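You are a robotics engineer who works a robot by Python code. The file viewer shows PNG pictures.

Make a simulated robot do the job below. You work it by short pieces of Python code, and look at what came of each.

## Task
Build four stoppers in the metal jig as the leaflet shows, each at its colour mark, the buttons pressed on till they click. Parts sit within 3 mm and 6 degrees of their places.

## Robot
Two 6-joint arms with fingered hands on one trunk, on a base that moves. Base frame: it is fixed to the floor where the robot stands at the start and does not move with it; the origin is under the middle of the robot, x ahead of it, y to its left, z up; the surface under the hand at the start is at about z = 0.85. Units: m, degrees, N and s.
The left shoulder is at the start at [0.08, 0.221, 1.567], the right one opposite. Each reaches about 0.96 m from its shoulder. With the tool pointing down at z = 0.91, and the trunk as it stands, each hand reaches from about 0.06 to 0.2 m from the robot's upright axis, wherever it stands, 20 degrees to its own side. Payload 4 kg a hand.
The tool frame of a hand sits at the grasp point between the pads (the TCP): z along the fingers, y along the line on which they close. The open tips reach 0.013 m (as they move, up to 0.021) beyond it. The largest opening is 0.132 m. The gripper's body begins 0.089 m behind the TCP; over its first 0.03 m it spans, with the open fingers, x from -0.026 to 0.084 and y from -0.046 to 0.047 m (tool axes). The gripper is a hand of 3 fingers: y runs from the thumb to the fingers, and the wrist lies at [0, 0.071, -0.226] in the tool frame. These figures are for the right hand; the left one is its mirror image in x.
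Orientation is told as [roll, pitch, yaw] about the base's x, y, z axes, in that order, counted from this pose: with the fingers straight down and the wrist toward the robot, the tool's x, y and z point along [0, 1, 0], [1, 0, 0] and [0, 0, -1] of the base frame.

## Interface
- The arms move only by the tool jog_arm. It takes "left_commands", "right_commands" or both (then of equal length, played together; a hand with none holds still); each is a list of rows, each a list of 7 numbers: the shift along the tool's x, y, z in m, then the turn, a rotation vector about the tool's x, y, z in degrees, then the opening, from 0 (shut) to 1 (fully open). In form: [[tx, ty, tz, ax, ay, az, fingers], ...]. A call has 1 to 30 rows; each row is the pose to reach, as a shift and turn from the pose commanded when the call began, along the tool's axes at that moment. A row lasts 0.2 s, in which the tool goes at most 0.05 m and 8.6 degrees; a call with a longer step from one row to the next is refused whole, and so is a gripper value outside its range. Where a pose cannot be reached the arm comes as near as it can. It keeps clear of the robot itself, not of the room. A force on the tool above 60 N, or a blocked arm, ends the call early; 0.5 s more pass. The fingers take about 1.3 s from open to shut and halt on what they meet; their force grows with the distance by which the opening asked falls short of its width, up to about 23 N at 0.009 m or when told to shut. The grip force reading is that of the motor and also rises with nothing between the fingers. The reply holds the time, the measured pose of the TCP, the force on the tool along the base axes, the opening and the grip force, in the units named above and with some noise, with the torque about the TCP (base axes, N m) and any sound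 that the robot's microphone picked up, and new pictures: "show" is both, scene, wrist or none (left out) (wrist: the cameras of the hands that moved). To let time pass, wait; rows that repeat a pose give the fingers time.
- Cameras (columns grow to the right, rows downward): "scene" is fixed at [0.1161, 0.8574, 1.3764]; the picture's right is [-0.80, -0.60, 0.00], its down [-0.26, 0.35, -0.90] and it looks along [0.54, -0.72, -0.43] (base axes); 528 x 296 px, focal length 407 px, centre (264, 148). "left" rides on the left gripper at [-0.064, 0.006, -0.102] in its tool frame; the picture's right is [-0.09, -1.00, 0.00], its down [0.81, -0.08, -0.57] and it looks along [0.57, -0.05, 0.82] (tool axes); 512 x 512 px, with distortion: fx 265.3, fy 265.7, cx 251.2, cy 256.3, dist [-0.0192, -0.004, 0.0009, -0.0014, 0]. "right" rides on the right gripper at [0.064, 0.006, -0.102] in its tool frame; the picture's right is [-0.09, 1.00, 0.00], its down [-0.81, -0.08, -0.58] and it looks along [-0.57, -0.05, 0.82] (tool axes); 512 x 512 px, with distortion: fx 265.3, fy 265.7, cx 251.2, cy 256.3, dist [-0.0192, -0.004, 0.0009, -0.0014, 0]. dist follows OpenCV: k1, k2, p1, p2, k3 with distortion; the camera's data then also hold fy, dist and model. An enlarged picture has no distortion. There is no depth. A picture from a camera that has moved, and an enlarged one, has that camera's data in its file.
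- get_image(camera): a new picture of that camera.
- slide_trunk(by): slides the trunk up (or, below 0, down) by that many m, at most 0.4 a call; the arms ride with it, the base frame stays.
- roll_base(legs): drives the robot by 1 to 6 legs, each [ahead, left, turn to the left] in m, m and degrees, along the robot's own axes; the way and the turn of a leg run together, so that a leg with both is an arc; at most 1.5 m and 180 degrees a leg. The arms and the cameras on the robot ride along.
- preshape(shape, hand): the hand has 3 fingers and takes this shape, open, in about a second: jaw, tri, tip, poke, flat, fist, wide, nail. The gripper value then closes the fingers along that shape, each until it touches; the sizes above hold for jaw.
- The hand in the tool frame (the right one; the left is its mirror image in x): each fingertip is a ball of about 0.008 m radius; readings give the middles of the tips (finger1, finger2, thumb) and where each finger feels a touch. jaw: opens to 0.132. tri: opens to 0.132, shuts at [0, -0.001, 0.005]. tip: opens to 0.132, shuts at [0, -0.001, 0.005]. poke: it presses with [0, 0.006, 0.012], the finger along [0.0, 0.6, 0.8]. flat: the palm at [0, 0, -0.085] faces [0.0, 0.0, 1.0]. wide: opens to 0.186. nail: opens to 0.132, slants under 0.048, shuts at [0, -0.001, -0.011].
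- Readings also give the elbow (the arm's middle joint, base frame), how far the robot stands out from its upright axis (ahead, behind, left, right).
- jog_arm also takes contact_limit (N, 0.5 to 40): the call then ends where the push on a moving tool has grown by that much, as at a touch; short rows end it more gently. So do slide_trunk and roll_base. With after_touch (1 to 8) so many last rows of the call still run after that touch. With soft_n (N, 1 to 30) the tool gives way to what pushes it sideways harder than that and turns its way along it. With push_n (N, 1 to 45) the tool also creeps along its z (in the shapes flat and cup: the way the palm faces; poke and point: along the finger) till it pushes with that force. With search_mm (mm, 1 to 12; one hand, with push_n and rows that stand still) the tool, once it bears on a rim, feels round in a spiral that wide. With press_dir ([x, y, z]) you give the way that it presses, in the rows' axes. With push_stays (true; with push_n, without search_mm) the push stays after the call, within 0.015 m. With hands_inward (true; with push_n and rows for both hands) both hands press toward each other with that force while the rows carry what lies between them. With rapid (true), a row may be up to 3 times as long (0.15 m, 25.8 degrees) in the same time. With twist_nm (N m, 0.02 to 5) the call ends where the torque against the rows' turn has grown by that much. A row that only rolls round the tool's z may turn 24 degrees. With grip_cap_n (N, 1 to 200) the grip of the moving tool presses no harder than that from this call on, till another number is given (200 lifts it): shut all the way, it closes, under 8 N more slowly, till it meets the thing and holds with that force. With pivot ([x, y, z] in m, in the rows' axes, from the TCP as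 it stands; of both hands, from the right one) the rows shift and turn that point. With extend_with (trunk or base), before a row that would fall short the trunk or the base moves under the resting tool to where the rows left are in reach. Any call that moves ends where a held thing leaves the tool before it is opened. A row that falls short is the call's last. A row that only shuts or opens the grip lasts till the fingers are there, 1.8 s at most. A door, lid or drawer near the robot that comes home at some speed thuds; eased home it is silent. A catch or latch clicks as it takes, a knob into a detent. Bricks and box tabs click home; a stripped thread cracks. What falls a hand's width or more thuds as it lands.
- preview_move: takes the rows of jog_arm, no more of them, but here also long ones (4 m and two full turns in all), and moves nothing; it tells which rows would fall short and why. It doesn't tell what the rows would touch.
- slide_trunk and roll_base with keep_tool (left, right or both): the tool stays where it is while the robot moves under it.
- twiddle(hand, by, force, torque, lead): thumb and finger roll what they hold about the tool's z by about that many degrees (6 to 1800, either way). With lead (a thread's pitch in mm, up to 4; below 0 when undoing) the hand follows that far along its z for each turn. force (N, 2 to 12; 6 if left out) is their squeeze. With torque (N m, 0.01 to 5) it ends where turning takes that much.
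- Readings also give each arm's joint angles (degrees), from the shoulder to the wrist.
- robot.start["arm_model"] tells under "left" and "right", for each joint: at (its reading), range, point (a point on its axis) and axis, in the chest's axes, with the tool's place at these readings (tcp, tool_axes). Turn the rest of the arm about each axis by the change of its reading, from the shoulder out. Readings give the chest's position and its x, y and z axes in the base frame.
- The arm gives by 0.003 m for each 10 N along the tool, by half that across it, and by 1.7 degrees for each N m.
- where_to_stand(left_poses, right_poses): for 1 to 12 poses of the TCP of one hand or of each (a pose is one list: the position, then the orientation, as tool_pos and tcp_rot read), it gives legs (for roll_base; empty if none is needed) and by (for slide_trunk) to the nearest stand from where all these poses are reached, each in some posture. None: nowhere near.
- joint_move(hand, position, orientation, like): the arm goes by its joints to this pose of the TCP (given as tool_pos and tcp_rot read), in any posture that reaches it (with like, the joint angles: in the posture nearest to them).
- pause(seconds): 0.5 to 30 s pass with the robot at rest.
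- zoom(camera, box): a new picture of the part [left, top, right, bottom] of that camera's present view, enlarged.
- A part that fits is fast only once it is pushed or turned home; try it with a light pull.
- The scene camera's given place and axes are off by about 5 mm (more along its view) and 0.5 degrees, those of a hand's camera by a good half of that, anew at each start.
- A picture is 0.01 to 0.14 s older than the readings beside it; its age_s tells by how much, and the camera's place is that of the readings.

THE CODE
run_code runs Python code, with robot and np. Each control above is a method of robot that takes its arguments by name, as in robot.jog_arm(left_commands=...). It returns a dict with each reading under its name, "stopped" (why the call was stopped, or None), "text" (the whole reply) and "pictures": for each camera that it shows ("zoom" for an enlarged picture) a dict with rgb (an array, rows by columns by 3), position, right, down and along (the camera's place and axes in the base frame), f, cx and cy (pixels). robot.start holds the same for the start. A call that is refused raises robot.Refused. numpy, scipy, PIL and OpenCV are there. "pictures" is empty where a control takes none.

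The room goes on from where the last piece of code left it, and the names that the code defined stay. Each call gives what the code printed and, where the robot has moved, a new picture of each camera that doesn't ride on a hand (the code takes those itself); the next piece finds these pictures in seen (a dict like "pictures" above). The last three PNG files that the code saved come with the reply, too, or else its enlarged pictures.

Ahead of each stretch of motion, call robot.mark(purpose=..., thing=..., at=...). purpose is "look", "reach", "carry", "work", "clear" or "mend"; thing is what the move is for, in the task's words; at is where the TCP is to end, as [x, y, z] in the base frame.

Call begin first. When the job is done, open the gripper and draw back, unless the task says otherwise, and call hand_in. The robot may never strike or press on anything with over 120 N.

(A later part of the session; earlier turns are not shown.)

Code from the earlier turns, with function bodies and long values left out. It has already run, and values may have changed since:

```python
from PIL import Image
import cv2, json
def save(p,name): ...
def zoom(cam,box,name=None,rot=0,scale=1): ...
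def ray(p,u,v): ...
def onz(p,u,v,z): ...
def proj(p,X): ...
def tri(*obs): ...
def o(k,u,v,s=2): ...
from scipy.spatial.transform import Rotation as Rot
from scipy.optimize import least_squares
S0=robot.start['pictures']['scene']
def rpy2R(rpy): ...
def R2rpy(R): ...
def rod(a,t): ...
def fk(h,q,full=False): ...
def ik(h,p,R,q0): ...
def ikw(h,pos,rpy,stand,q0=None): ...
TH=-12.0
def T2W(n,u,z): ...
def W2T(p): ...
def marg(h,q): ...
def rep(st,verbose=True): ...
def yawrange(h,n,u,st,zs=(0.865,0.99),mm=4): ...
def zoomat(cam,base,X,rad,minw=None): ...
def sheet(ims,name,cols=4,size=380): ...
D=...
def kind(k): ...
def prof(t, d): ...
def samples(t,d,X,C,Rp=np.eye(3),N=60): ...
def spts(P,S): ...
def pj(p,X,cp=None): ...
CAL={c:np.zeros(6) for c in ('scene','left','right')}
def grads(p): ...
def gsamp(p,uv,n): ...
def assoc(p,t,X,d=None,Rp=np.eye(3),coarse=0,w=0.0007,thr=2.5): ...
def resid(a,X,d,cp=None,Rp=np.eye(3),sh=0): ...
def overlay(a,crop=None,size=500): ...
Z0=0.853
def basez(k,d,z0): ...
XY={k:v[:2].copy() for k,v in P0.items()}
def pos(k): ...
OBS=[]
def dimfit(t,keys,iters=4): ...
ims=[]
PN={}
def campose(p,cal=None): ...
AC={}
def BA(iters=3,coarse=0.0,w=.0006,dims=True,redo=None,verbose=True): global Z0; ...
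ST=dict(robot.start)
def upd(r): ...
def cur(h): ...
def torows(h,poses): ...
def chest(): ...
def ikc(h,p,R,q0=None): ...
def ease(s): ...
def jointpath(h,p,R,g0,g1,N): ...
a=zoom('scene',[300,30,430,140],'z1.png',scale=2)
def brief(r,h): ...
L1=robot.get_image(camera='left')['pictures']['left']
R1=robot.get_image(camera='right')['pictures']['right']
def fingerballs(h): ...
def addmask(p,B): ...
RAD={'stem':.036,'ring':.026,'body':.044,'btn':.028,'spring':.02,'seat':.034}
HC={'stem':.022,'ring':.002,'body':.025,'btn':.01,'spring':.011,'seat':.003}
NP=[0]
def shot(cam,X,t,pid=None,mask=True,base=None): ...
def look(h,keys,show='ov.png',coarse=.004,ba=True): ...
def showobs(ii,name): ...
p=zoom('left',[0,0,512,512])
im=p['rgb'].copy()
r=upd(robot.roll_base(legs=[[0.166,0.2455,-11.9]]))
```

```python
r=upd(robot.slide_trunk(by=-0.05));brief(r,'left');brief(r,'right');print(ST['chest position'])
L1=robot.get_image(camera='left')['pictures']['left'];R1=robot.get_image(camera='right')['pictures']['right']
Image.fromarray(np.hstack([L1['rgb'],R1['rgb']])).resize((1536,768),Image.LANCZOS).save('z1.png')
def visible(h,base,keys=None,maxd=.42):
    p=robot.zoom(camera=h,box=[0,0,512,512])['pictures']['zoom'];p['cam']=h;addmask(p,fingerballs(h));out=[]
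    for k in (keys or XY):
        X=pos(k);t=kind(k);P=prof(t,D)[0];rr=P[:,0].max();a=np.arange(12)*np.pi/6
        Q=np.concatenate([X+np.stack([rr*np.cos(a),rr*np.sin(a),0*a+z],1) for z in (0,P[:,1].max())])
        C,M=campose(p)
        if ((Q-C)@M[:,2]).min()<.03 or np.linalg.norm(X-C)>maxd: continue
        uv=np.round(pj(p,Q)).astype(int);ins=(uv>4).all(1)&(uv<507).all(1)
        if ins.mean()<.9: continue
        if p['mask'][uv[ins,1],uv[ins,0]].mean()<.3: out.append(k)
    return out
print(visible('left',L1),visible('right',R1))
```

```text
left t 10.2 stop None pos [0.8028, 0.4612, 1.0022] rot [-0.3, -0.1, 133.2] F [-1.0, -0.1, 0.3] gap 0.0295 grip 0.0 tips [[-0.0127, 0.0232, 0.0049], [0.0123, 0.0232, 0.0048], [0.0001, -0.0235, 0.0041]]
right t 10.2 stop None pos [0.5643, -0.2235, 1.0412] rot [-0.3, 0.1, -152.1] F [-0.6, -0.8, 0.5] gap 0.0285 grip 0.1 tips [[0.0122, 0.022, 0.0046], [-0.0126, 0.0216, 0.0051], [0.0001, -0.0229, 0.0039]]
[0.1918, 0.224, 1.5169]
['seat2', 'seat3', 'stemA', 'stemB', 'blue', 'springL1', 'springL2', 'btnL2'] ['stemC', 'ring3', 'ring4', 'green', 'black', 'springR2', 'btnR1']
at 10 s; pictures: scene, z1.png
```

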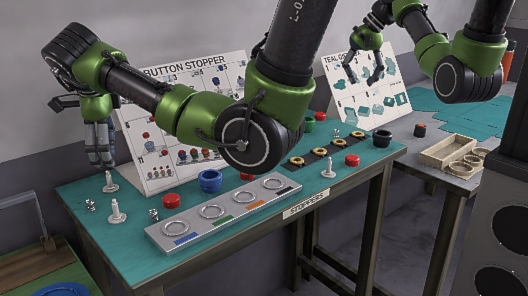

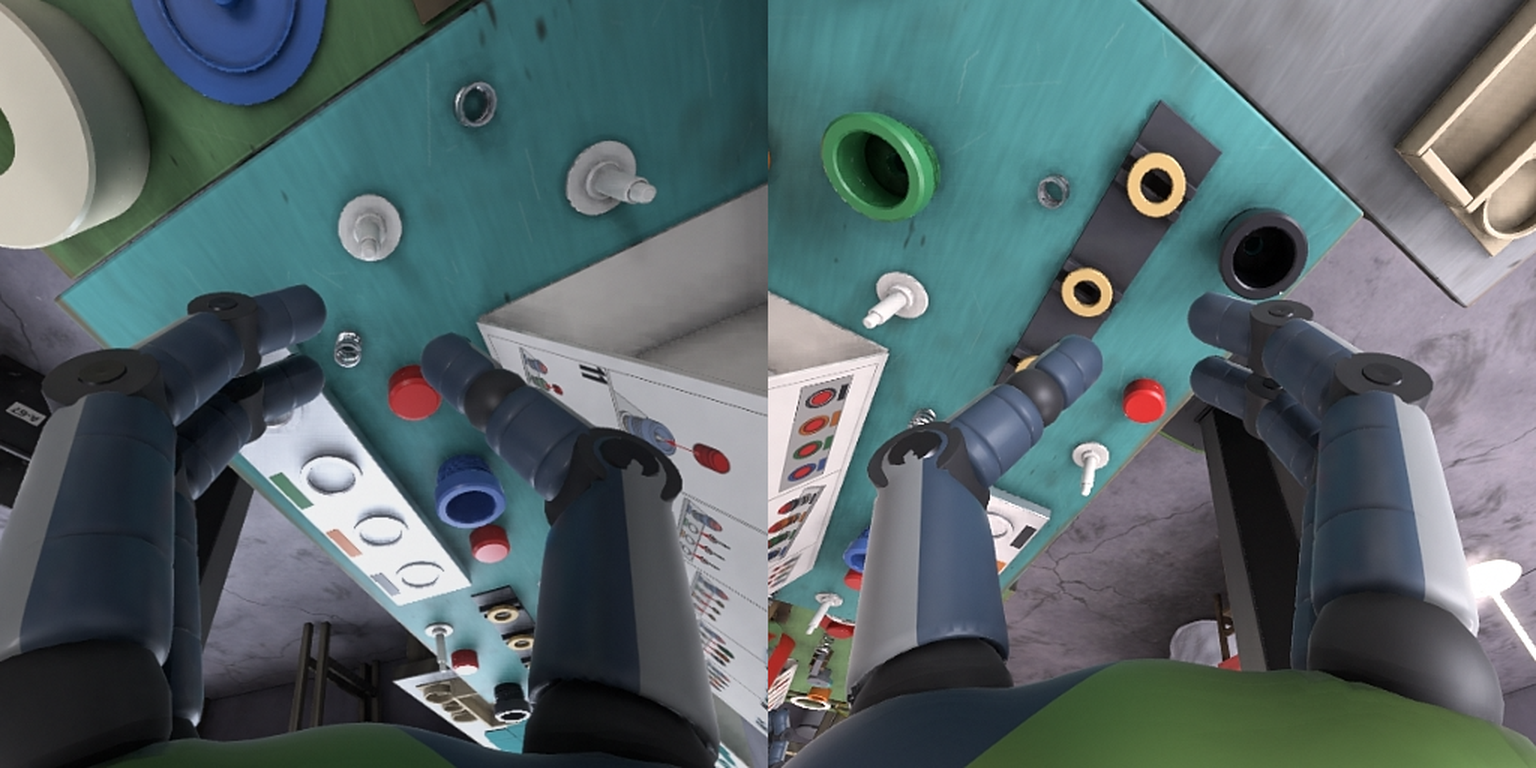

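```python
look('left',['seat2','seat3','seat4','stemA','stemB','blue','springL1','springL2','btnL2'],'o1.png',.005)
look('right',['stemC','stemD','ring3','ring4','green','black','springR2','btnR1'],'o2.png',.005)
sd=BA(3,coarse=.001)
for k in PN: print(k,(PN[k][:3]*1000).round(2),np.degrees(PN[k][3:]).round(2))
print(pos('stemA'),sd['stemA'])
zoom('scene',[175,52,275,108],'z2.png',scale=2)
```

```text
scene [ 4.47 -0.43 -1.14] [-0.33  0.11 -0.15] sd [1.12 1.53 1.3 ] [0.02 0.06 0.03]
left [ 1.38 -0.68  5.66] [ 0.08  0.32 -0.43] sd [0.65 1.17 1.4 ] [0.04 0.05 0.06]
right [-1.45 -1.62 -2.46] [-0.08  0.02 -0.04] sd [0.33 1.03 1.55] [0.05 0.05 0.06]
Z0 0.8486 [0.0018] {'s_R': 18.89, 's_h': 3.07, 's_cr': 9.88, 's_ch': 6.58, 's_r': 5.96, 's_sh': 41.97, 's_nr': 4.06, 's_H': 50.9, 'r_R': 18.89, 'r_r': 10.41, 'r_t': 3.48, 'r_z': 10.15, 'b_R': 28.84, 'b_c': 2.01, 'b_r': 20.05, 'b_ci': 1.21, 'b_H': 40.29, 'b_f': 25.32, 'b_lr': 23.0, 'k_R': 19.39, 'k_c': 3.28, 'k_H': 20.66, 'p_R': 9.07, 'p_w': 1.7, 'p_H': 20.4, 'j_R': 26.82, 'j_rt': 20.98, 'j_rb': 19.0, 'j_h': 4.0, 'j_z': 13.19}
worst [('springR2', 'scene0', 0.36), ('springL2', 'left0', 0.34), ('springL1', 'scene0', 0.28), ('springL1', 'left0', 0.26), ('springL2', 'scene0', 0.24), ('ring4', 'scene0', 0.23)] median 0.09
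left0 [-0.16  0.33 -0.17] [-0.05  0.01  0.03]
right0 [-0.1   0.27 -0.16] [-0.04 -0.03 -0.03]
left1 [ 0.39 -0.56  0.17] [ 0.05  0.04 -0.05]
right2 [-0.1   0.04  0.28] [-0.01  0.02 -0.  ]
left3 [-0.22  0.23  0.03] [ 0.   -0.04  0.01]
right4 [ 0.18 -0.33 -0.13] [0.05 0.02 0.03]
[0.8011 0.4637 0.8486] [0.0006 0.0004]
at 10 s; pictures: o1.png, o2.png, z2.png
```

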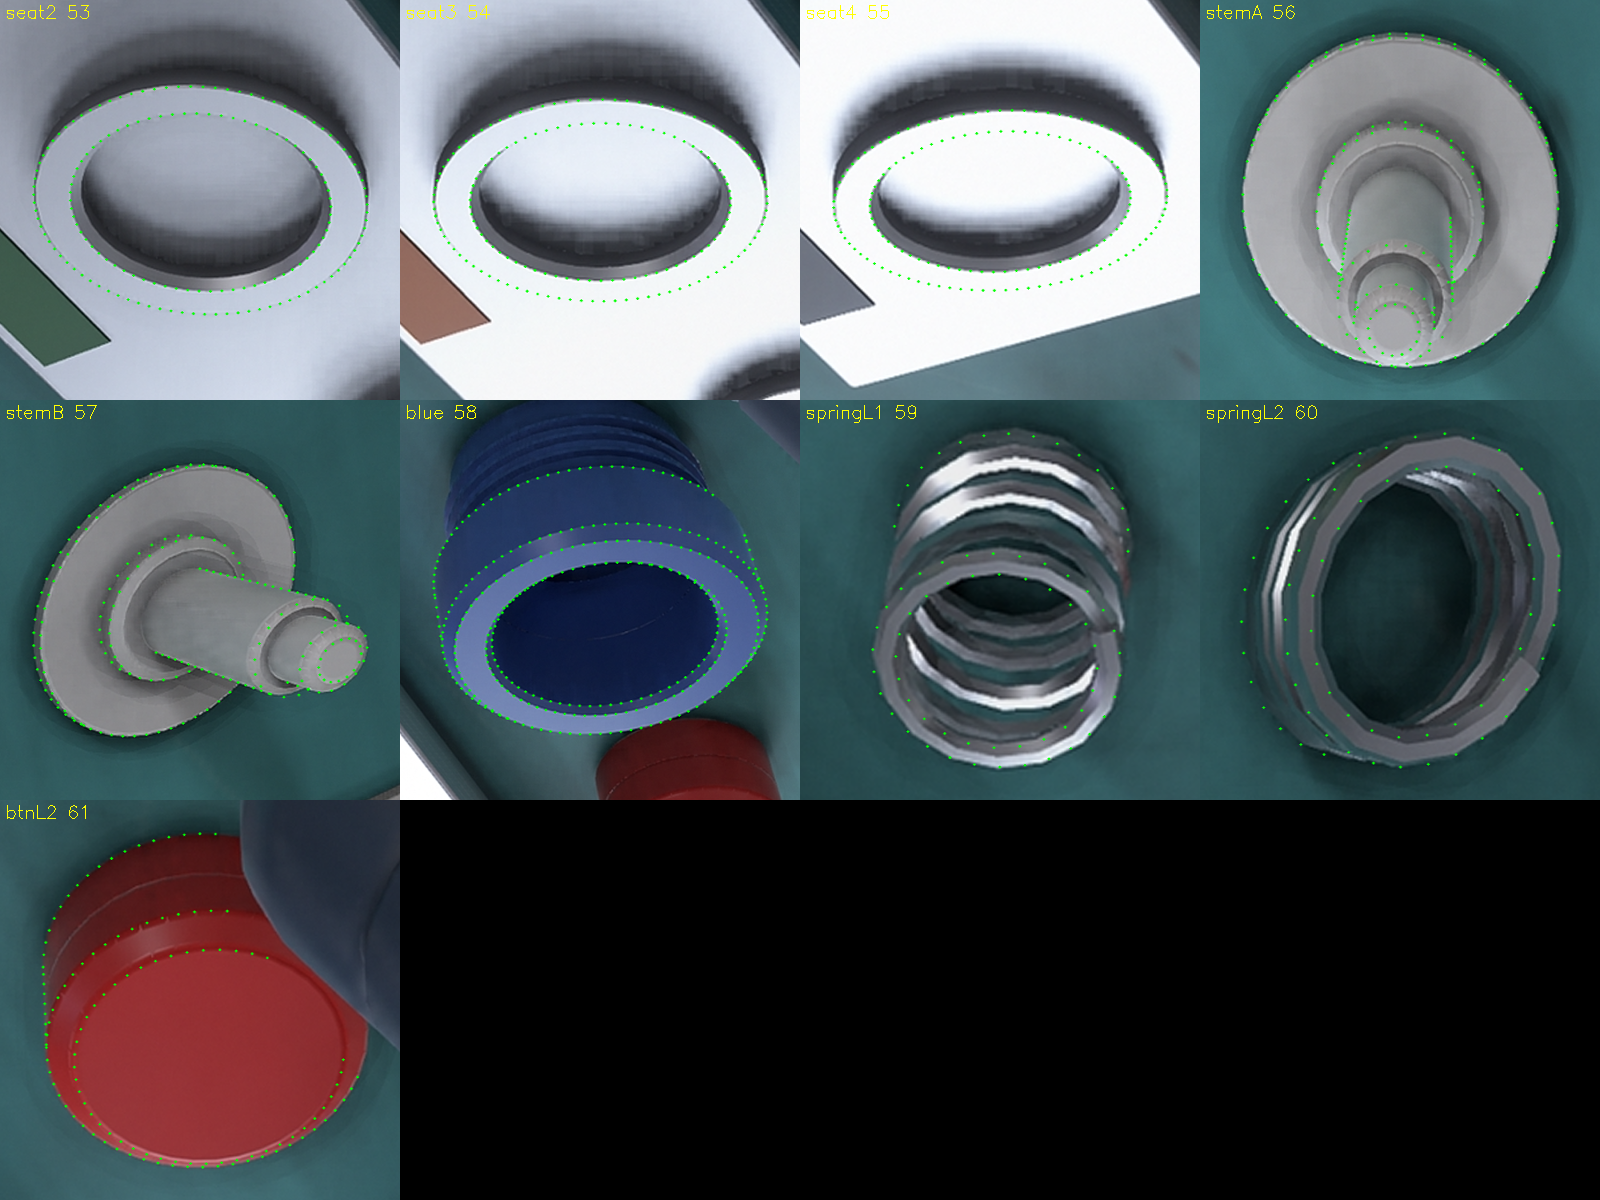

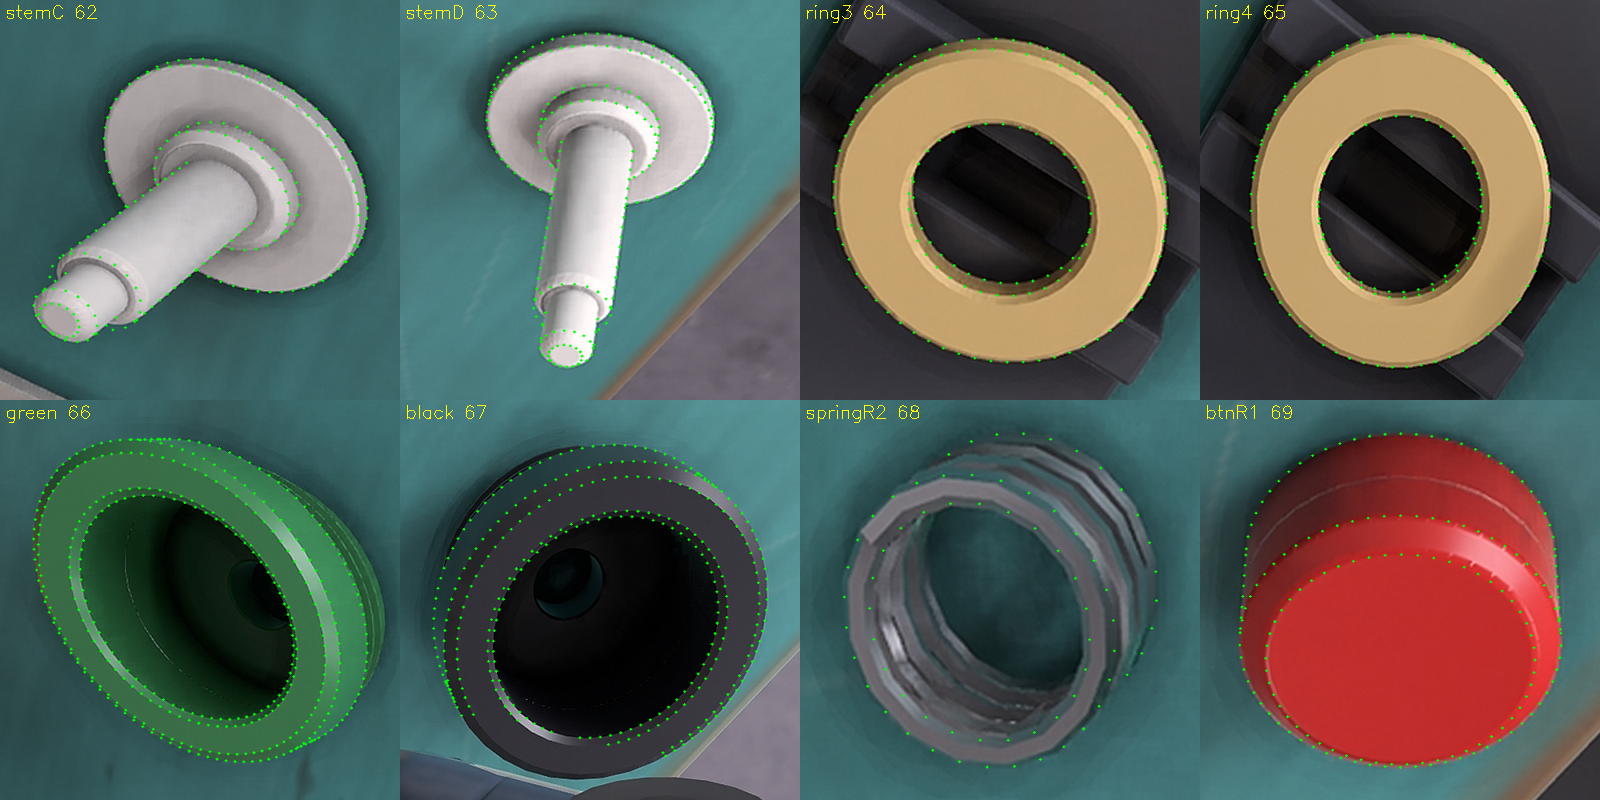

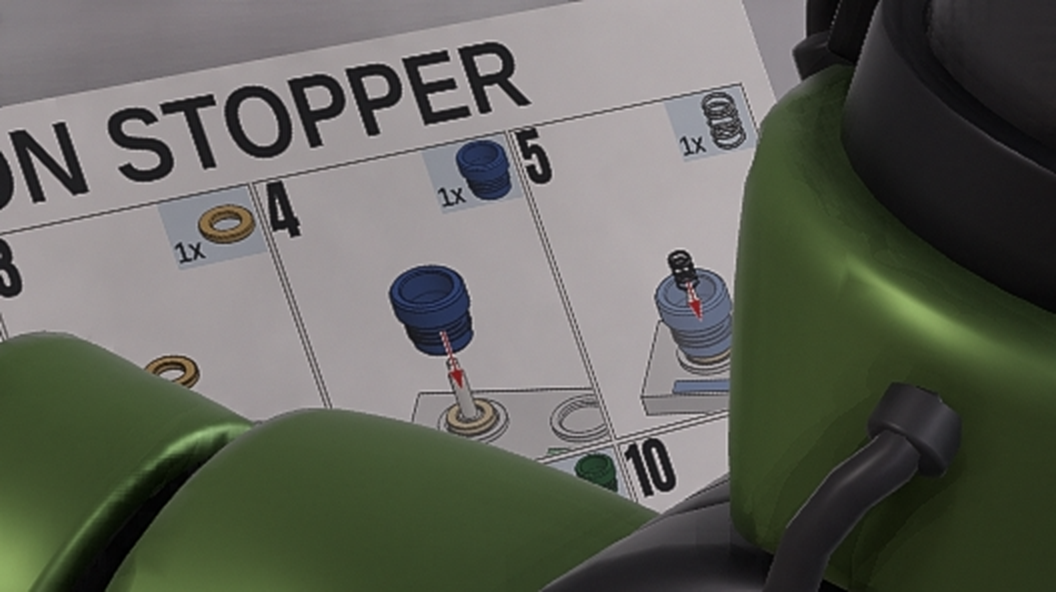

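```python
def tipcircles(h,p,rad=.008):
    pt,R=cur(h);C,M=campose(p);out=[]
    for t in ST[h+'_fingertips']:
        c=pt+R@np.array(t);e=c-C;d=np.linalg.norm(e);e/=d;a=np.cross(e,[0,0,1]);a/=np.linalg.norm(a);b=np.cross(e,a);an=np.arange(48)*np.pi/24
        out.append(pj(p,c+rad*d/np.sqrt(d*d-rad*rad)*(np.outer(np.cos(an),a)+np.outer(np.sin(an),b))))
    return out
TP={}
for h in('left','right'):
    p=zoom(h,[156,150,346,340]);p['cam']=h;TP[h]=p;im=cv2.resize(p['rgb'],None,fx=2,fy=2,interpolation=cv2.INTER_CUBIC)
    for uv in tipcircles(h,p):
        for q in uv*2+.5: cv2.circle(im,tuple(int(round(x*8)) for x in q),12,(255,255,0),-1,cv2.LINE_AA,3)
    Image.fromarray(im).save(h+'.png')
```

```text
at 10 s; pictures: left.png, right.png
```

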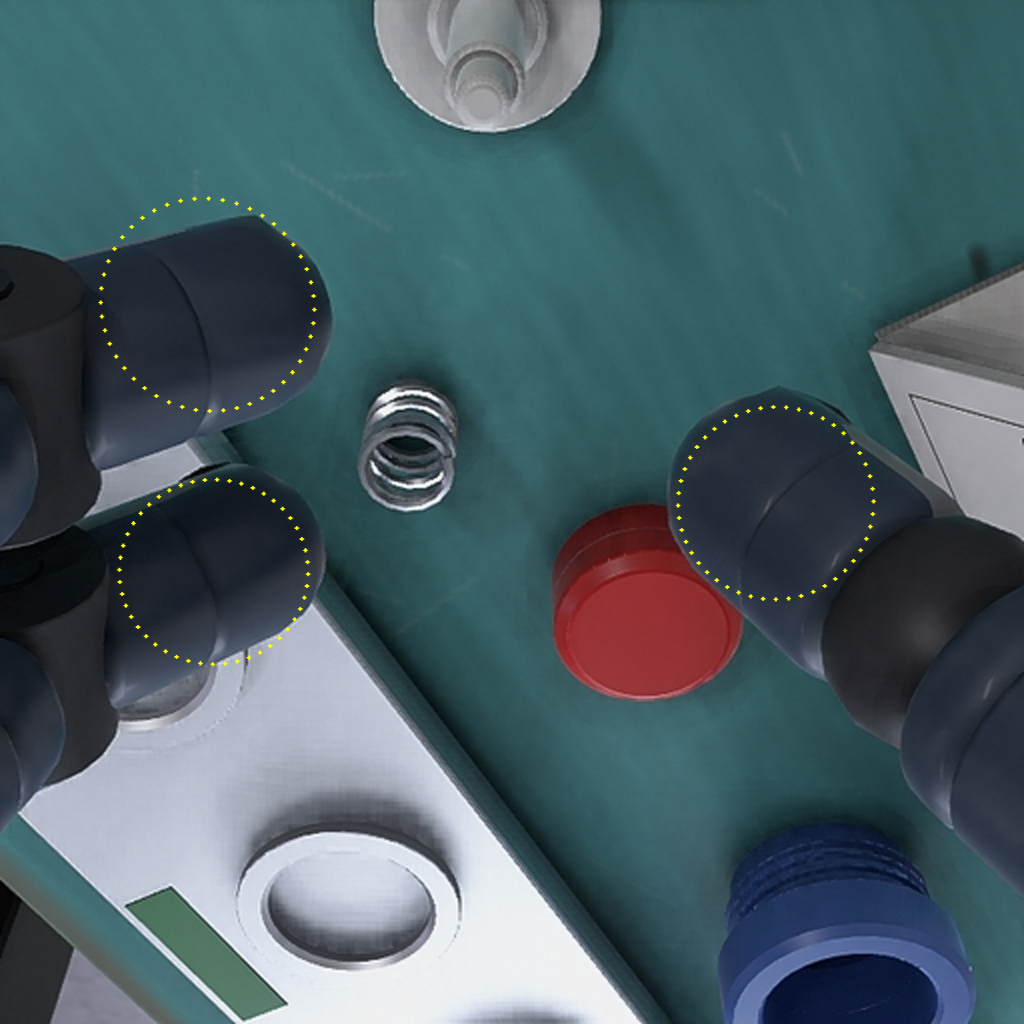

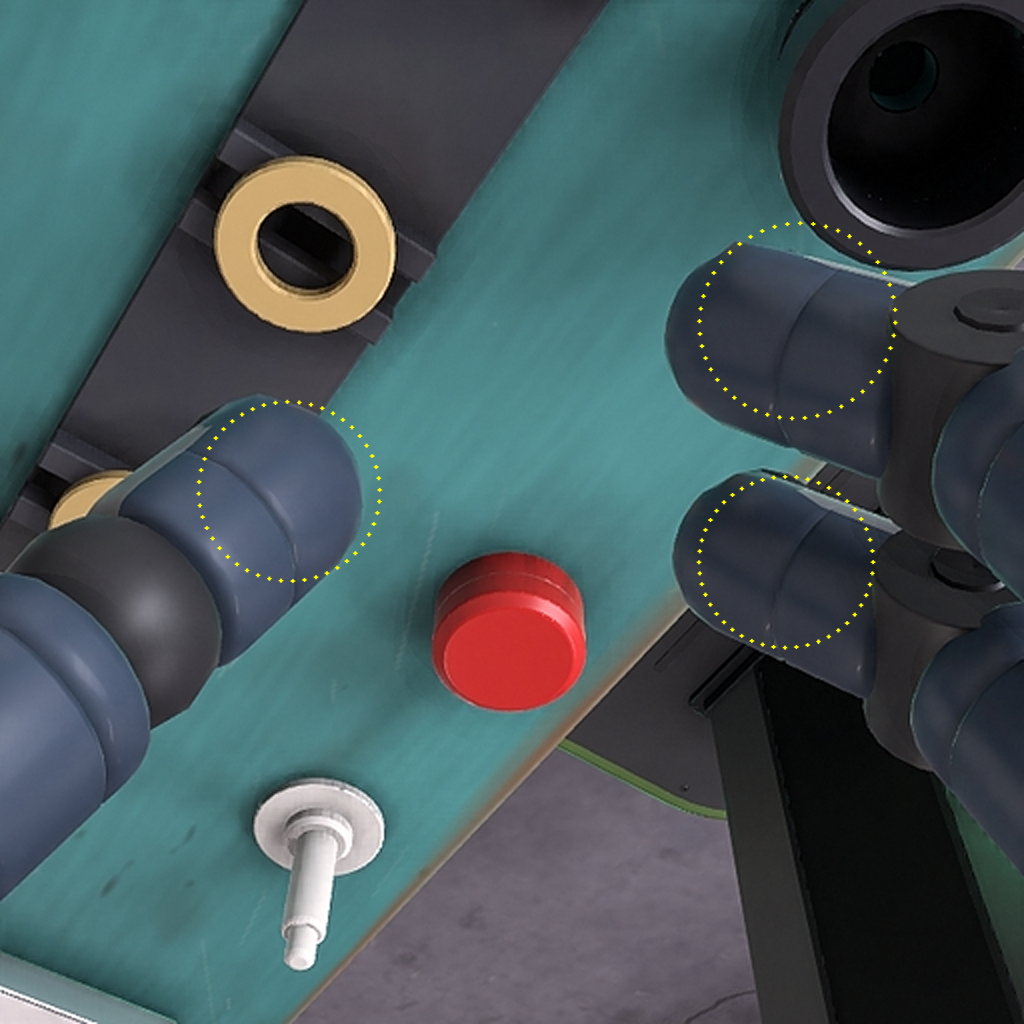

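```python
TR={'left0':([0.7299,0.2216,1.0558],[-0.1,-28.6,0]),'right0':([0.6691,-0.1345,1.0546],[-0.1,0,0.1]),'left1':([0.5508,0.3591,1.051],[-0.3,-0.1,145.2]),'right2':([0.4607,-0.3598,1.0926],[-0.3,0.1,-140.1]),'left3':([0.8028,0.4612,1.0022],[-0.3,-0.1,133.2]),'right4':([0.5643,-0.2235,1.0412],[-0.3,0.1,-152.1])}
for pid,(t,rp) in TR.items():
    p=[p for k,p,i in OBS if i==pid][0];R=rpy2R(rp);C,M=campose(p)
    print(pid,R.T@(p['position']-np.array(t)),R.T@p['along'],R.T@p['right'],'cal',R.T@(C-np.array(t)))
r=robot.get_image(camera='left');print(r.keys(),r['text'])
```

```text
left0 [-0.065   0.0043 -0.1027] [ 0.574  -0.0534  0.817 ] [-0.0928 -0.9957  0.0001] cal [-0.0622  0.0028 -0.098 ]
right0 [ 0.0662  0.0091 -0.1015] [-0.5717 -0.0553  0.8186] [-0.0947  0.9955  0.0011] cal [ 0.0689  0.0078 -0.1029]
left1 [-0.0629  0.0064 -0.1024] [ 0.5751 -0.0525  0.8164] [-0.0912 -0.9959  0.0002] cal [-0.0607  0.0044 -0.0969]
right2 [ 0.0639  0.0046 -0.1022] [-0.5718 -0.0523  0.8187] [-0.0929  0.9956 -0.0012] cal [ 0.0666  0.0033 -0.1031]
left3 [-0.0634  0.0065 -0.1012] [ 0.5748 -0.0542  0.8165] [-0.0919 -0.9958 -0.0015] cal [-0.0606  0.0051 -0.0963]
right4 [ 0.0624  0.0042 -0.1033] [-0.5724 -0.0528  0.8183] [-0.0931  0.9957 -0.001 ] cal [ 0.0656  0.0032 -0.1043]
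dict_keys(['stopped', 'text', 'taken', 'pictures']) taken
at 10 s; pictures: none, as the robot has not moved
```

```python
MT={'left':np.array([-.064,.006,-.102]),'right':np.array([.064,.006,-.102])}
def _m(h):
    s=-1 if h=='left' else 1;al=np.array([-s*.5733,-.0535,.8176]);rt=np.array([-.0929,s*.9957,0]);al/=np.linalg.norm(al);rt-=al*(al@rt);rt/=np.linalg.norm(rt)
    return np.array([rt,np.cross(al,rt),al]).T
MR={h:_m(h) for h in MT}
def toolfrom(p):
    h=p['cam'];C,M=campose(p,np.zeros(6));R=M@MR[h].T
    return C-R@MT[h],R
def cur(h):
    b=robot.get_image(camera=h)['pictures'][h];b['cam']=h;BASE[h]=b
    return toolfrom(b)
BASE={}
for h in('left','right'):
    t,R=cur(h);print(h,t,R2rpy(R),ST[h+'_tool_pos'],ST[h+'_tcp_rot'])
    p=TP[h];im=cv2.resize(p['rgb'],None,fx=2,fy=2,interpolation=cv2.INTER_CUBIC)
    for uv in tipcircles(h,p):
        for q in uv*2+.5: cv2.circle(im,tuple(int(round(x*8)) for x in q),12,(255,255,0),-1,cv2.LINE_AA,3)
    Image.fromarray(im[150:750]).save(h+'.png')
```

```text
left [0.802  0.461  1.0015] [ -0.2002  -0.009  133.1387] [0.8028, 0.4612, 1.0022] [-0.3, -0.1, 133.2]
right [ 0.5651 -0.2214  1.0425] [  -0.2361    0.0389 -152.1153] [0.5643, -0.2235, 1.0412] [-0.3, 0.1, -152.1]
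at 10 s; pictures: left.png, right.png
```

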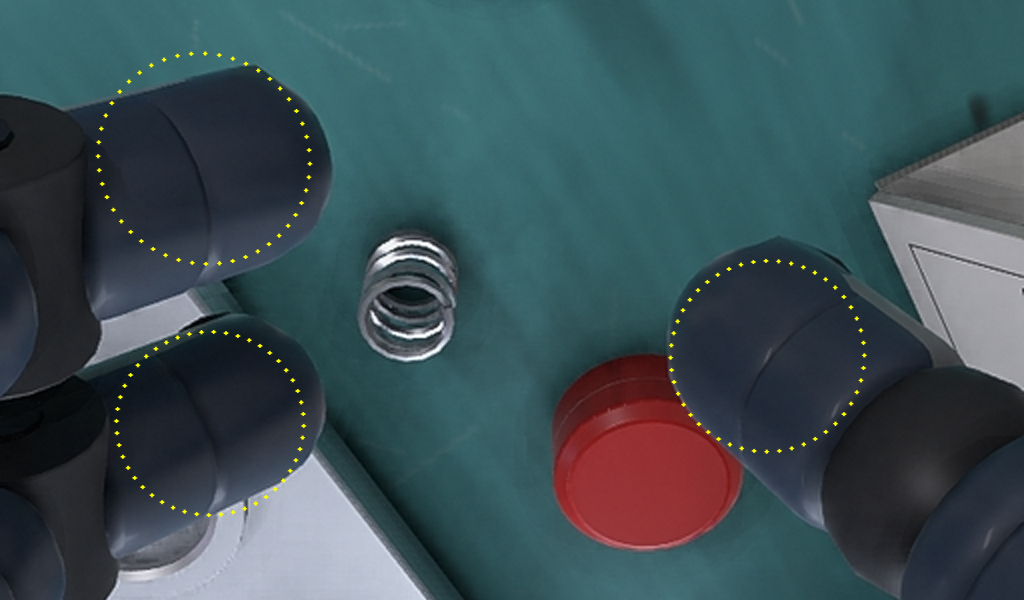

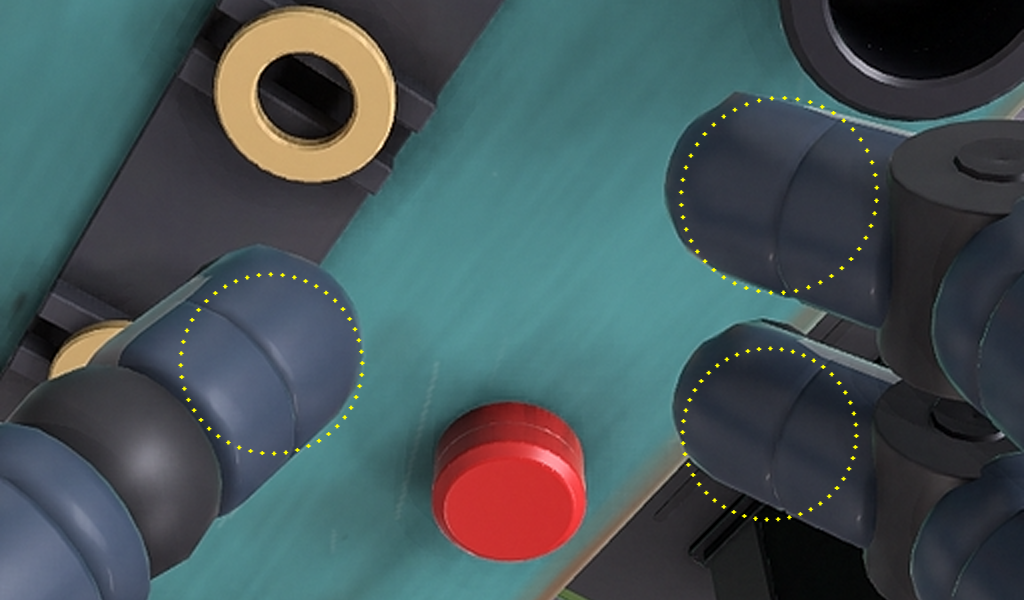

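```python
def tipview(h,name,rad=.04):
    t,R=cur(h);p=zoomat('scene',S0,t,rad);im=cv2.resize(p['rgb'],None,fx=3,fy=3,interpolation=cv2.INTER_CUBIC)
    for uv in tipcircles(h,p):
        for q in uv*3+1: cv2.circle(im,tuple(int(round(x*8)) for x in q),12,(255,255,0),-1,cv2.LINE_AA,3)
    Image.fromarray(im[:,350:1234]).save(name);print('px per mm',3*p['f']/((t-p['position'])@p['along'])/1000)
tipview('left','left.png');tipview('right','right.png')
```

```text
px per mm 8.937512780276414
px per mm 6.197748758035786
at 10 s; pictures: left.png, right.png
```

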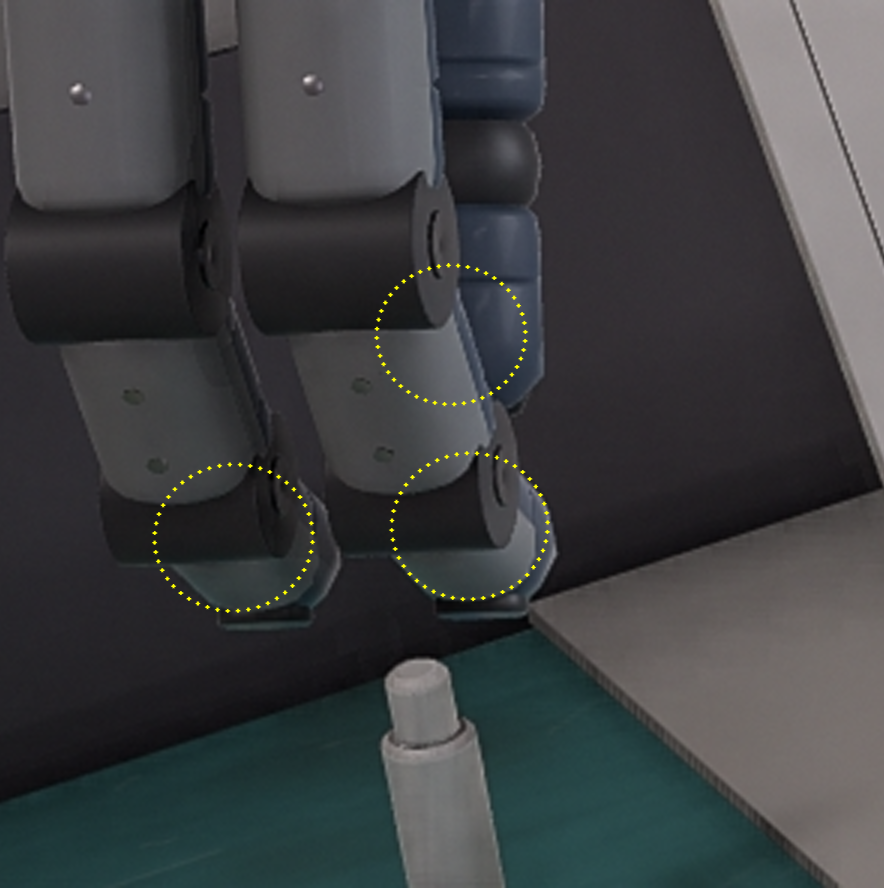

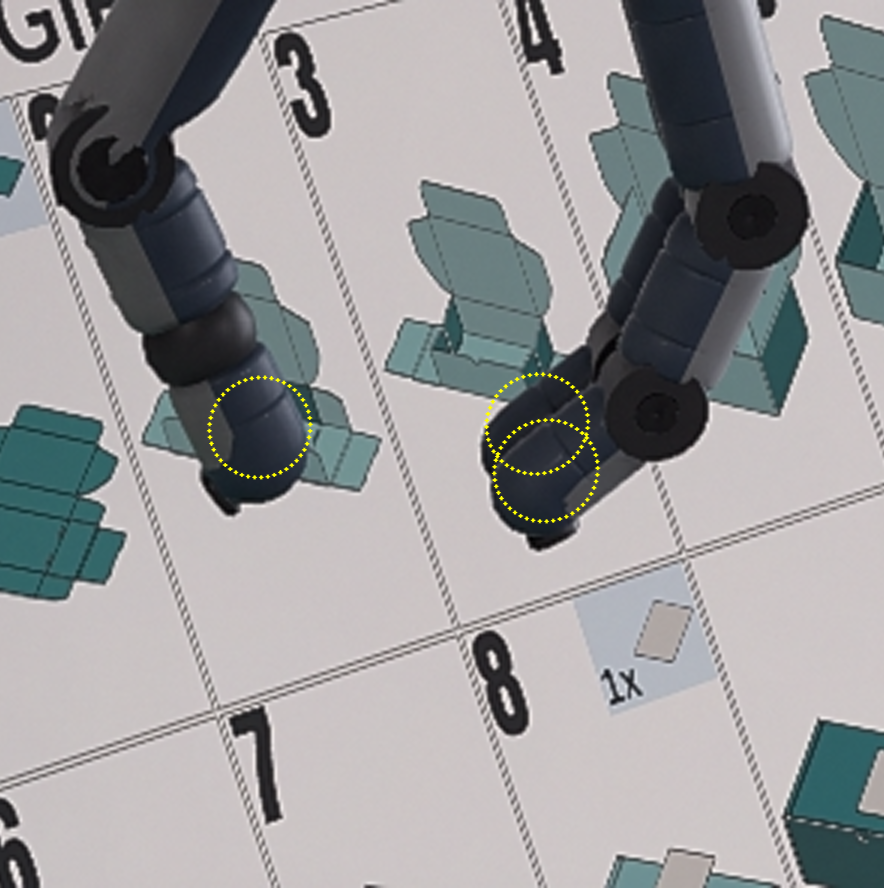

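```python
MTT={}
for h,dz in (('left',.0005),('right',.0022)):
    b=BASE[h];t,R=toolfrom(b);C,M=campose(b,CAL[h]);MTT[h]=R.T@(C-t)-np.array([0,0,dz])
print(MTT)
def cur(h):
    b=robot.get_image(camera=h)['pictures'][h];b['cam']=h;BASE[h]=b
    t,R=toolfrom(b);pid=LASTPID.get(h);cal=CAL[h]+(PN[pid[0]] if pid and pid[1]==ST['time_s'] and pid[0] in PN else 0)
    C,M=campose(b,cal)
    return C-R@MTT[h],R
LASTPID={}
PSIG=np.r_[[.0006]*3,[np.radians(.05)]*3]
_look=look
def look(h,keys,show='ov.png',coarse=.003):
    n0=_look(h,keys,show,coarse);LASTPID[h]=(OBS[-1][2],ST['time_s']);print('pose corr',(PN[OBS[-1][2]][:3]*1000).round(2));return n0
def yawof(R): return R2rpy(R)[2]
def plan(h,wps,rc=.03,vmax=.042,acc=.012,vend=.004,g0=None):
    # wps: (position, yaw in base frame or None, opening or None)
    p0,Rs=cur(h);sg=1 if h=='left' else -1;y0=yawof(Rs)
    if y0*sg<-60: y0+=360*sg
    g0=GR[h] if g0 is None else g0
    W=[np.r_[p0,y0,g0]]
    for p,y,g in wps: W.append(np.r_[p,W[-1][3] if y is None else y,W[-1][4] if g is None else g])
    W=np.array(W);Dn=[W[0]]
    for i in range(1,len(W)):
        if i<len(W)-1:
            la=np.linalg.norm(W[i,:3]-W[i-1,:3]);lb=np.linalg.norm(W[i+1,:3]-W[i,:3]);r_=rc[i-1] if np.ndim(rc) else rc
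            a=W[i]+(W[i-1]-W[i])*min(r_/max(la,1e-6),.5);b=W[i]+(W[i+1]-W[i])*min(r_/max(lb,1e-6),.5)
            Dn+=list(np.linspace(Dn[-1],a,60)[1:])+[(1-t)**2*a+2*t*(1-t)*W[i]+t*t*b for t in np.linspace(0,1,30)[1:]]
        else: Dn+=list(np.linspace(Dn[-1],W[i],60)[1:])
    Dn=np.array(Dn);dd=np.diff(Dn,axis=0)
    s=np.r_[0,np.cumsum(np.maximum(np.maximum(np.linalg.norm(dd[:,:3],axis=1),np.abs(dd[:,3])/7.5*vmax),1e-9))];L=s[-1]
    ss=np.linspace(0,L,400);sm=(ss[1:]+ss[:-1])/2;v=np.minimum(vmax,np.minimum(np.sqrt(vend**2+2*acc*sm),np.sqrt(vend**2+2*acc*.7*(L-sm))))
    tt=np.r_[0,np.cumsum(np.diff(ss)/v)];N=max(1,int(np.ceil(tt[-1])));si=np.interp(np.arange(1,N+1)/N*tt[-1],tt,ss)
    Q=np.stack([np.interp(si,s,Dn[:,j]) for j in range(5)],1);rp=R2rpy(Rs)[:2]
    return [(q[:3],rpy2R(np.r_[rp*max(0,1-(i+1)/min(N,4)),q[3]]),float(np.clip(q[4],0,1))) for i,q in enumerate(Q)]
GR={'left':.22,'right':.22}
def check(h,P):
    q=np.array(ST[h+'_joint angles']);mm=99;em=0
    for p,R,g in P:
        q,e=ikc(h,p,R,q);mm=min(mm,marg(h,q)[0]);em=max(em,e)
    return round(mm,1),round(em,4),q.round(0)
def run(h,P,hold=0,**kw):
    P=list(P)+[P[-1]]*hold;c=check(h,P)
    if c[1]>0.001 or c[0]<1: raise Exception('reach '+str(c))
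    r=upd(robot.jog_arm(**{h+'_commands':torows(h,P)},**kw));GR[h]=P[-1][2]
    t,R=cur(h);print(h,'rows',len(P),'t',ST['time_s'],'stop',r['stopped'],'err mm',((t-P[-1][0])*1000).round(2),'rpy',R2rpy(R).round(2),'F',ST[h+'_wrist_force'],'gap',ST[h+'_finger_gap'],'grip',ST[h+'_grip_force'],'marg',c[0])
    for ln in r['text'].split('\n'):
        if any(w in ln.lower() for w in('sound','click','thud','touch','heard','short','slid')): print('  >',ln)
    return r
def cy(r): return ((r+.008)-np.sqrt((r+.008)**2-.012**2)-.001)/2
def grasp_tcp(k,yaw,htip,r): return pos(k)+[0,0,htip+.0047]-rpy2R([0,0,yaw])@np.array([0,cy(r),0])
yaw=133
G=grasp_tcp('stemA',yaw,.030,.006)
robot.mark(purpose='reach',thing='first stem',at=G.tolist())
run('left',plan('left',[(G+[0,0,.05],yaw,None),(G,yaw,None)]))
look('left',['stemA'])
t,R=cur('left');print(R.T@(pos('stemA')-t))
save(BASE['left'],'l.png')
```

```text
{'left': array([-0.0614,  0.0044, -0.0975]), 'right': array([ 0.0669,  0.0048, -0.1053])}
left rows 7 t 12.1 stop None err mm [-0.5  -0.79 -0.83] rpy [ -0.2   -0.07 133.17] F [0.4, 0.0, -0.4] gap 0.0291 grip 0.0 marg 31.3
pose corr [0. 0. 0.]
[-0.0008  0.0029  0.0338]
at 12 s; pictures: scene, ov.png, l.png
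```

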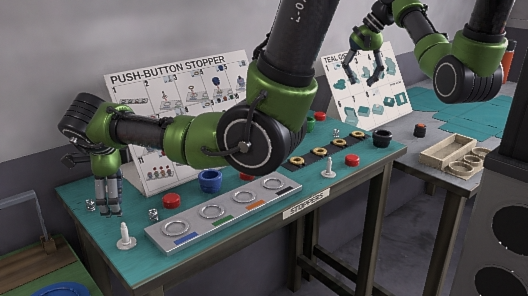

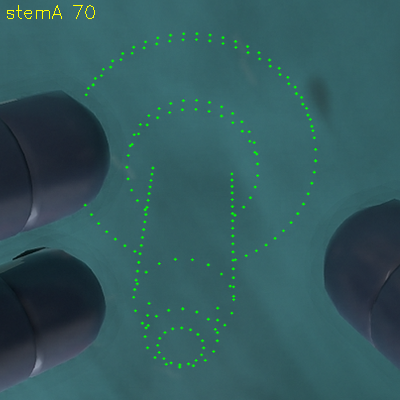

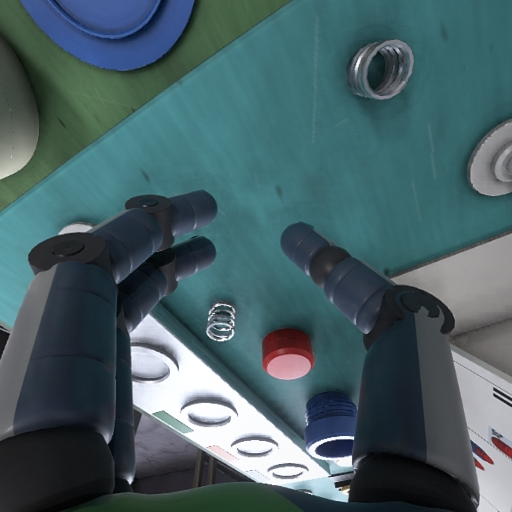

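```python
print(ST['text'])
OBS.pop();AC.pop(len(OBS),None)
def retire(k):
    # keep old sightings of a part for calibration under another name
    n=1
    while k+'_%d'%n in XY: n+=1
    nk=k+'_%d'%n;XY[nk]=XY[k].copy()
    for i,(kk,p,pid) in enumerate(OBS):
        if kk==k: OBS[i]=(nk,p,pid)
retire('stemA')
S1=robot.get_image(camera='scene')['pictures']['scene'];S1['cam']='scene'
C,M=campose(S1);d=M@np.array([(126.5-264)/407,(244-148)/407,1]);X=C+d*(Z0+.003-C[2])/d[2];print(X,W2T(X));XY['stemA']=X[:2]
def fitone(p,t,X,free=(0,1),coarse=.004,Rp=np.eye(3),tilt=False,its=4,d=None):
    X=np.array(X,float);d=d or D;free=list(free)
    for it in range(its):
        a=assoc(p,t,X,d,Rp,coarse=coarse if it==0 else (.001 if it==1 else 0),w=.0006)
        def un(x):
            Y=X.copy();Y[free]+=x[:len(free)]/1000
            return Y,(Rot.from_rotvec([x[-2],x[-1],0],degrees=True).as_matrix()@Rp if tilt else Rp)
        def f(x):
            Y,R_=un(x);return resid(a,Y,d,Rp=R_)
        s=least_squares(f,np.zeros(len(free)+2*tilt),loss='soft_l1',f_scale=.1);X,Rp=un(s.x)
    a=assoc(p,t,X,d,Rp);a['med']=float(np.median(np.abs(s.fun)))
    return X,Rp,a
p=shot('scene',pos('stemA'),'stem','scene0',base=S0);X,_,a=fitone(p,'stem',pos('stemA'),coarse=.006);XY['stemA']=X[:2];print('new',X,W2T(X),a['med'],'moved',X[:2]-XY['stemA_1'])
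OBS.append(('stemA',p,'scene0'))
ims=[('stemA',overlay(a))]
for k in ['stemB','springL1','springL2','btnL2','seat1','stemD','ring1']:
    p=shot('scene',pos(k),kind(k),'scene0',base=S0);ims.append((k,overlay(assoc(p,kind(k),pos(k)))))
sheet(ims,'ov.png',4,400)
zoom('scene',[50,150,230,280],'z1.png',scale=2)
```

```text
time_s: 12.1
left_tool_pos: [0.8044, 0.461, 0.8841]
left_tcp_rot: [-0.3, -0.1, 133.1]
left_wrist_force: [0.4, 0.0, -0.4]
left_wrist_torque: [0.06, -0.02, 0.0]
left_finger_gap: 0.0291
left_grip_force: 0.0
left_shape: jaw
left_fingertips: [[-0.0127, 0.0232, 0.0049], [0.0123, 0.0232, 0.0048], [0.0001, -0.0235, 0.0041]]
left_joint angles: [23.4, 10.8, 0.0, 78.2, 35.6, -69.2, 114.6]
left_elbow: [0.4168, 0.446, 1.1544]
right_tool_pos: [0.5648, -0.223, 1.0415]
right_tcp_rot: [-0.3, 0.1, -152.1]
right_wrist_force: [0.4, 0.6, 0.1]
right_wrist_torque: [0.01, -0.01, 0.0]
right_finger_gap: 0.0285
right_grip_force: 0.0
right_shape: jaw
right_fingertips: [[0.0122, 0.022, 0.0046], [-0.0126, 0.0216, 0.0051], [0.0001, -0.0229, 0.0039]]
right_joint angles: [29.7, 2.3, 0.0, 115.2, 37.8, -99.0, 122.8]
right_elbow: [0.2584, -0.0392, 1.1422]
left joints allow a turn about the tool's z of: [100.0, -40.0]
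trunk travel left (down, up): [-0.769, 0.071]
robot x, y, heading: [0.185, 0.2257, -12.0]
stands out: [0.612, 0.29, 0.464, 0.469]
chest position: [0.1917, 0.2241, 1.5169]
chest axes: [[0.978, -0.2085, -0.0021], [0.2085, 0.978, 0.0], [0.002, -0.0004, 1.0]]
Traceback (most recent call last):
  File "code29", line 13, in <module>
    C,M=campose(S1);d=M@np.array([(126.5-264)/407,(244-148)/407,1]);X=C+d*(Z0+.003-C[2])/d[2];print(X,W2T(X));XY['stemA']=X[:2]
                                                                                                      ~~~^^^
  File "code9", line 5, in W2T
    def W2T(p): return np.array([p@nv,p@uv,p[2]])
                                      ~^~~
ValueError: matmul: Input operand 1 has a mismatch in its core dimension 0, with gufunc signature (n?,k),(k,m?)->(n?,m?) (size 48 is different from 3)
at 12 s; pictures: none, as the robot has not moved
```

```python
NV=np.array([np.cos(np.radians(TH)),np.sin(np.radians(TH)),0]);UV=np.array([-NV[1],NV[0],0])
def T2W(n,u,z): return n*NV+u*UV+np.array([0,0,z])
def W2T(p): return np.array([p@NV,p@UV,p[2]])
XY['stemA']=X[:2].copy()
def fitone(p,t,X,free=(0,1),coarse=.004,Rp=np.eye(3),tilt=False,its=4,d=None):
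    X=np.array(X,float);d=d or D;free=list(free)
    for it in range(its):
        a=assoc(p,t,X,d,Rp,coarse=coarse if it==0 else (.001 if it==1 else 0),w=.0006)
        def un(x):
            Y=X.copy();Y[free]+=x[:len(free)]/1000
            return Y,(Rot.from_rotvec([x[-2],x[-1],0],degrees=True).as_matrix()@Rp if tilt else Rp)
        def f(x):
            Y,R_=un(x);return resid(a,Y,d,Rp=R_)
        s=least_squares(f,np.zeros(len(free)+2*tilt),loss='soft_l1',f_scale=.1,diff_step=None);X,Rp=un(s.x)
    a=assoc(p,t,X,d,Rp);a['med']=float(np.median(np.abs(s.fun)))
    return X,Rp,a
p=shot('scene',pos('stemA'),'stem','scene0',base=S0);X,_,a=fitone(p,'stem',pos('stemA'),coarse=.006);XY['stemA']=X[:2];print('new',X,W2T(X),a['med'],'moved',X[:2]-XY['stemA_1'])
OBS.append(('stemA',p,'scene0'))
ims=[('stemA',overlay(a))]
for k in ['stemB','springL1','springL2','btnL2','seat1','stemD','ring1']:
    p=shot('scene',pos(k),kind(k),'scene0',base=S0);ims.append((k,overlay(assoc(p,kind(k),pos(k)))))
sheet(ims,'ov.png',4,400)
zoom('scene',[50,150,230,280],'z1.png',scale=2)
```

```text
new [0.7149 0.5033 0.8489] [0.5947 0.6409 0.8489] 0.08772664524596716 moved [-0.0863  0.0395]
at 12 s; pictures: ov.png, z1.png
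```

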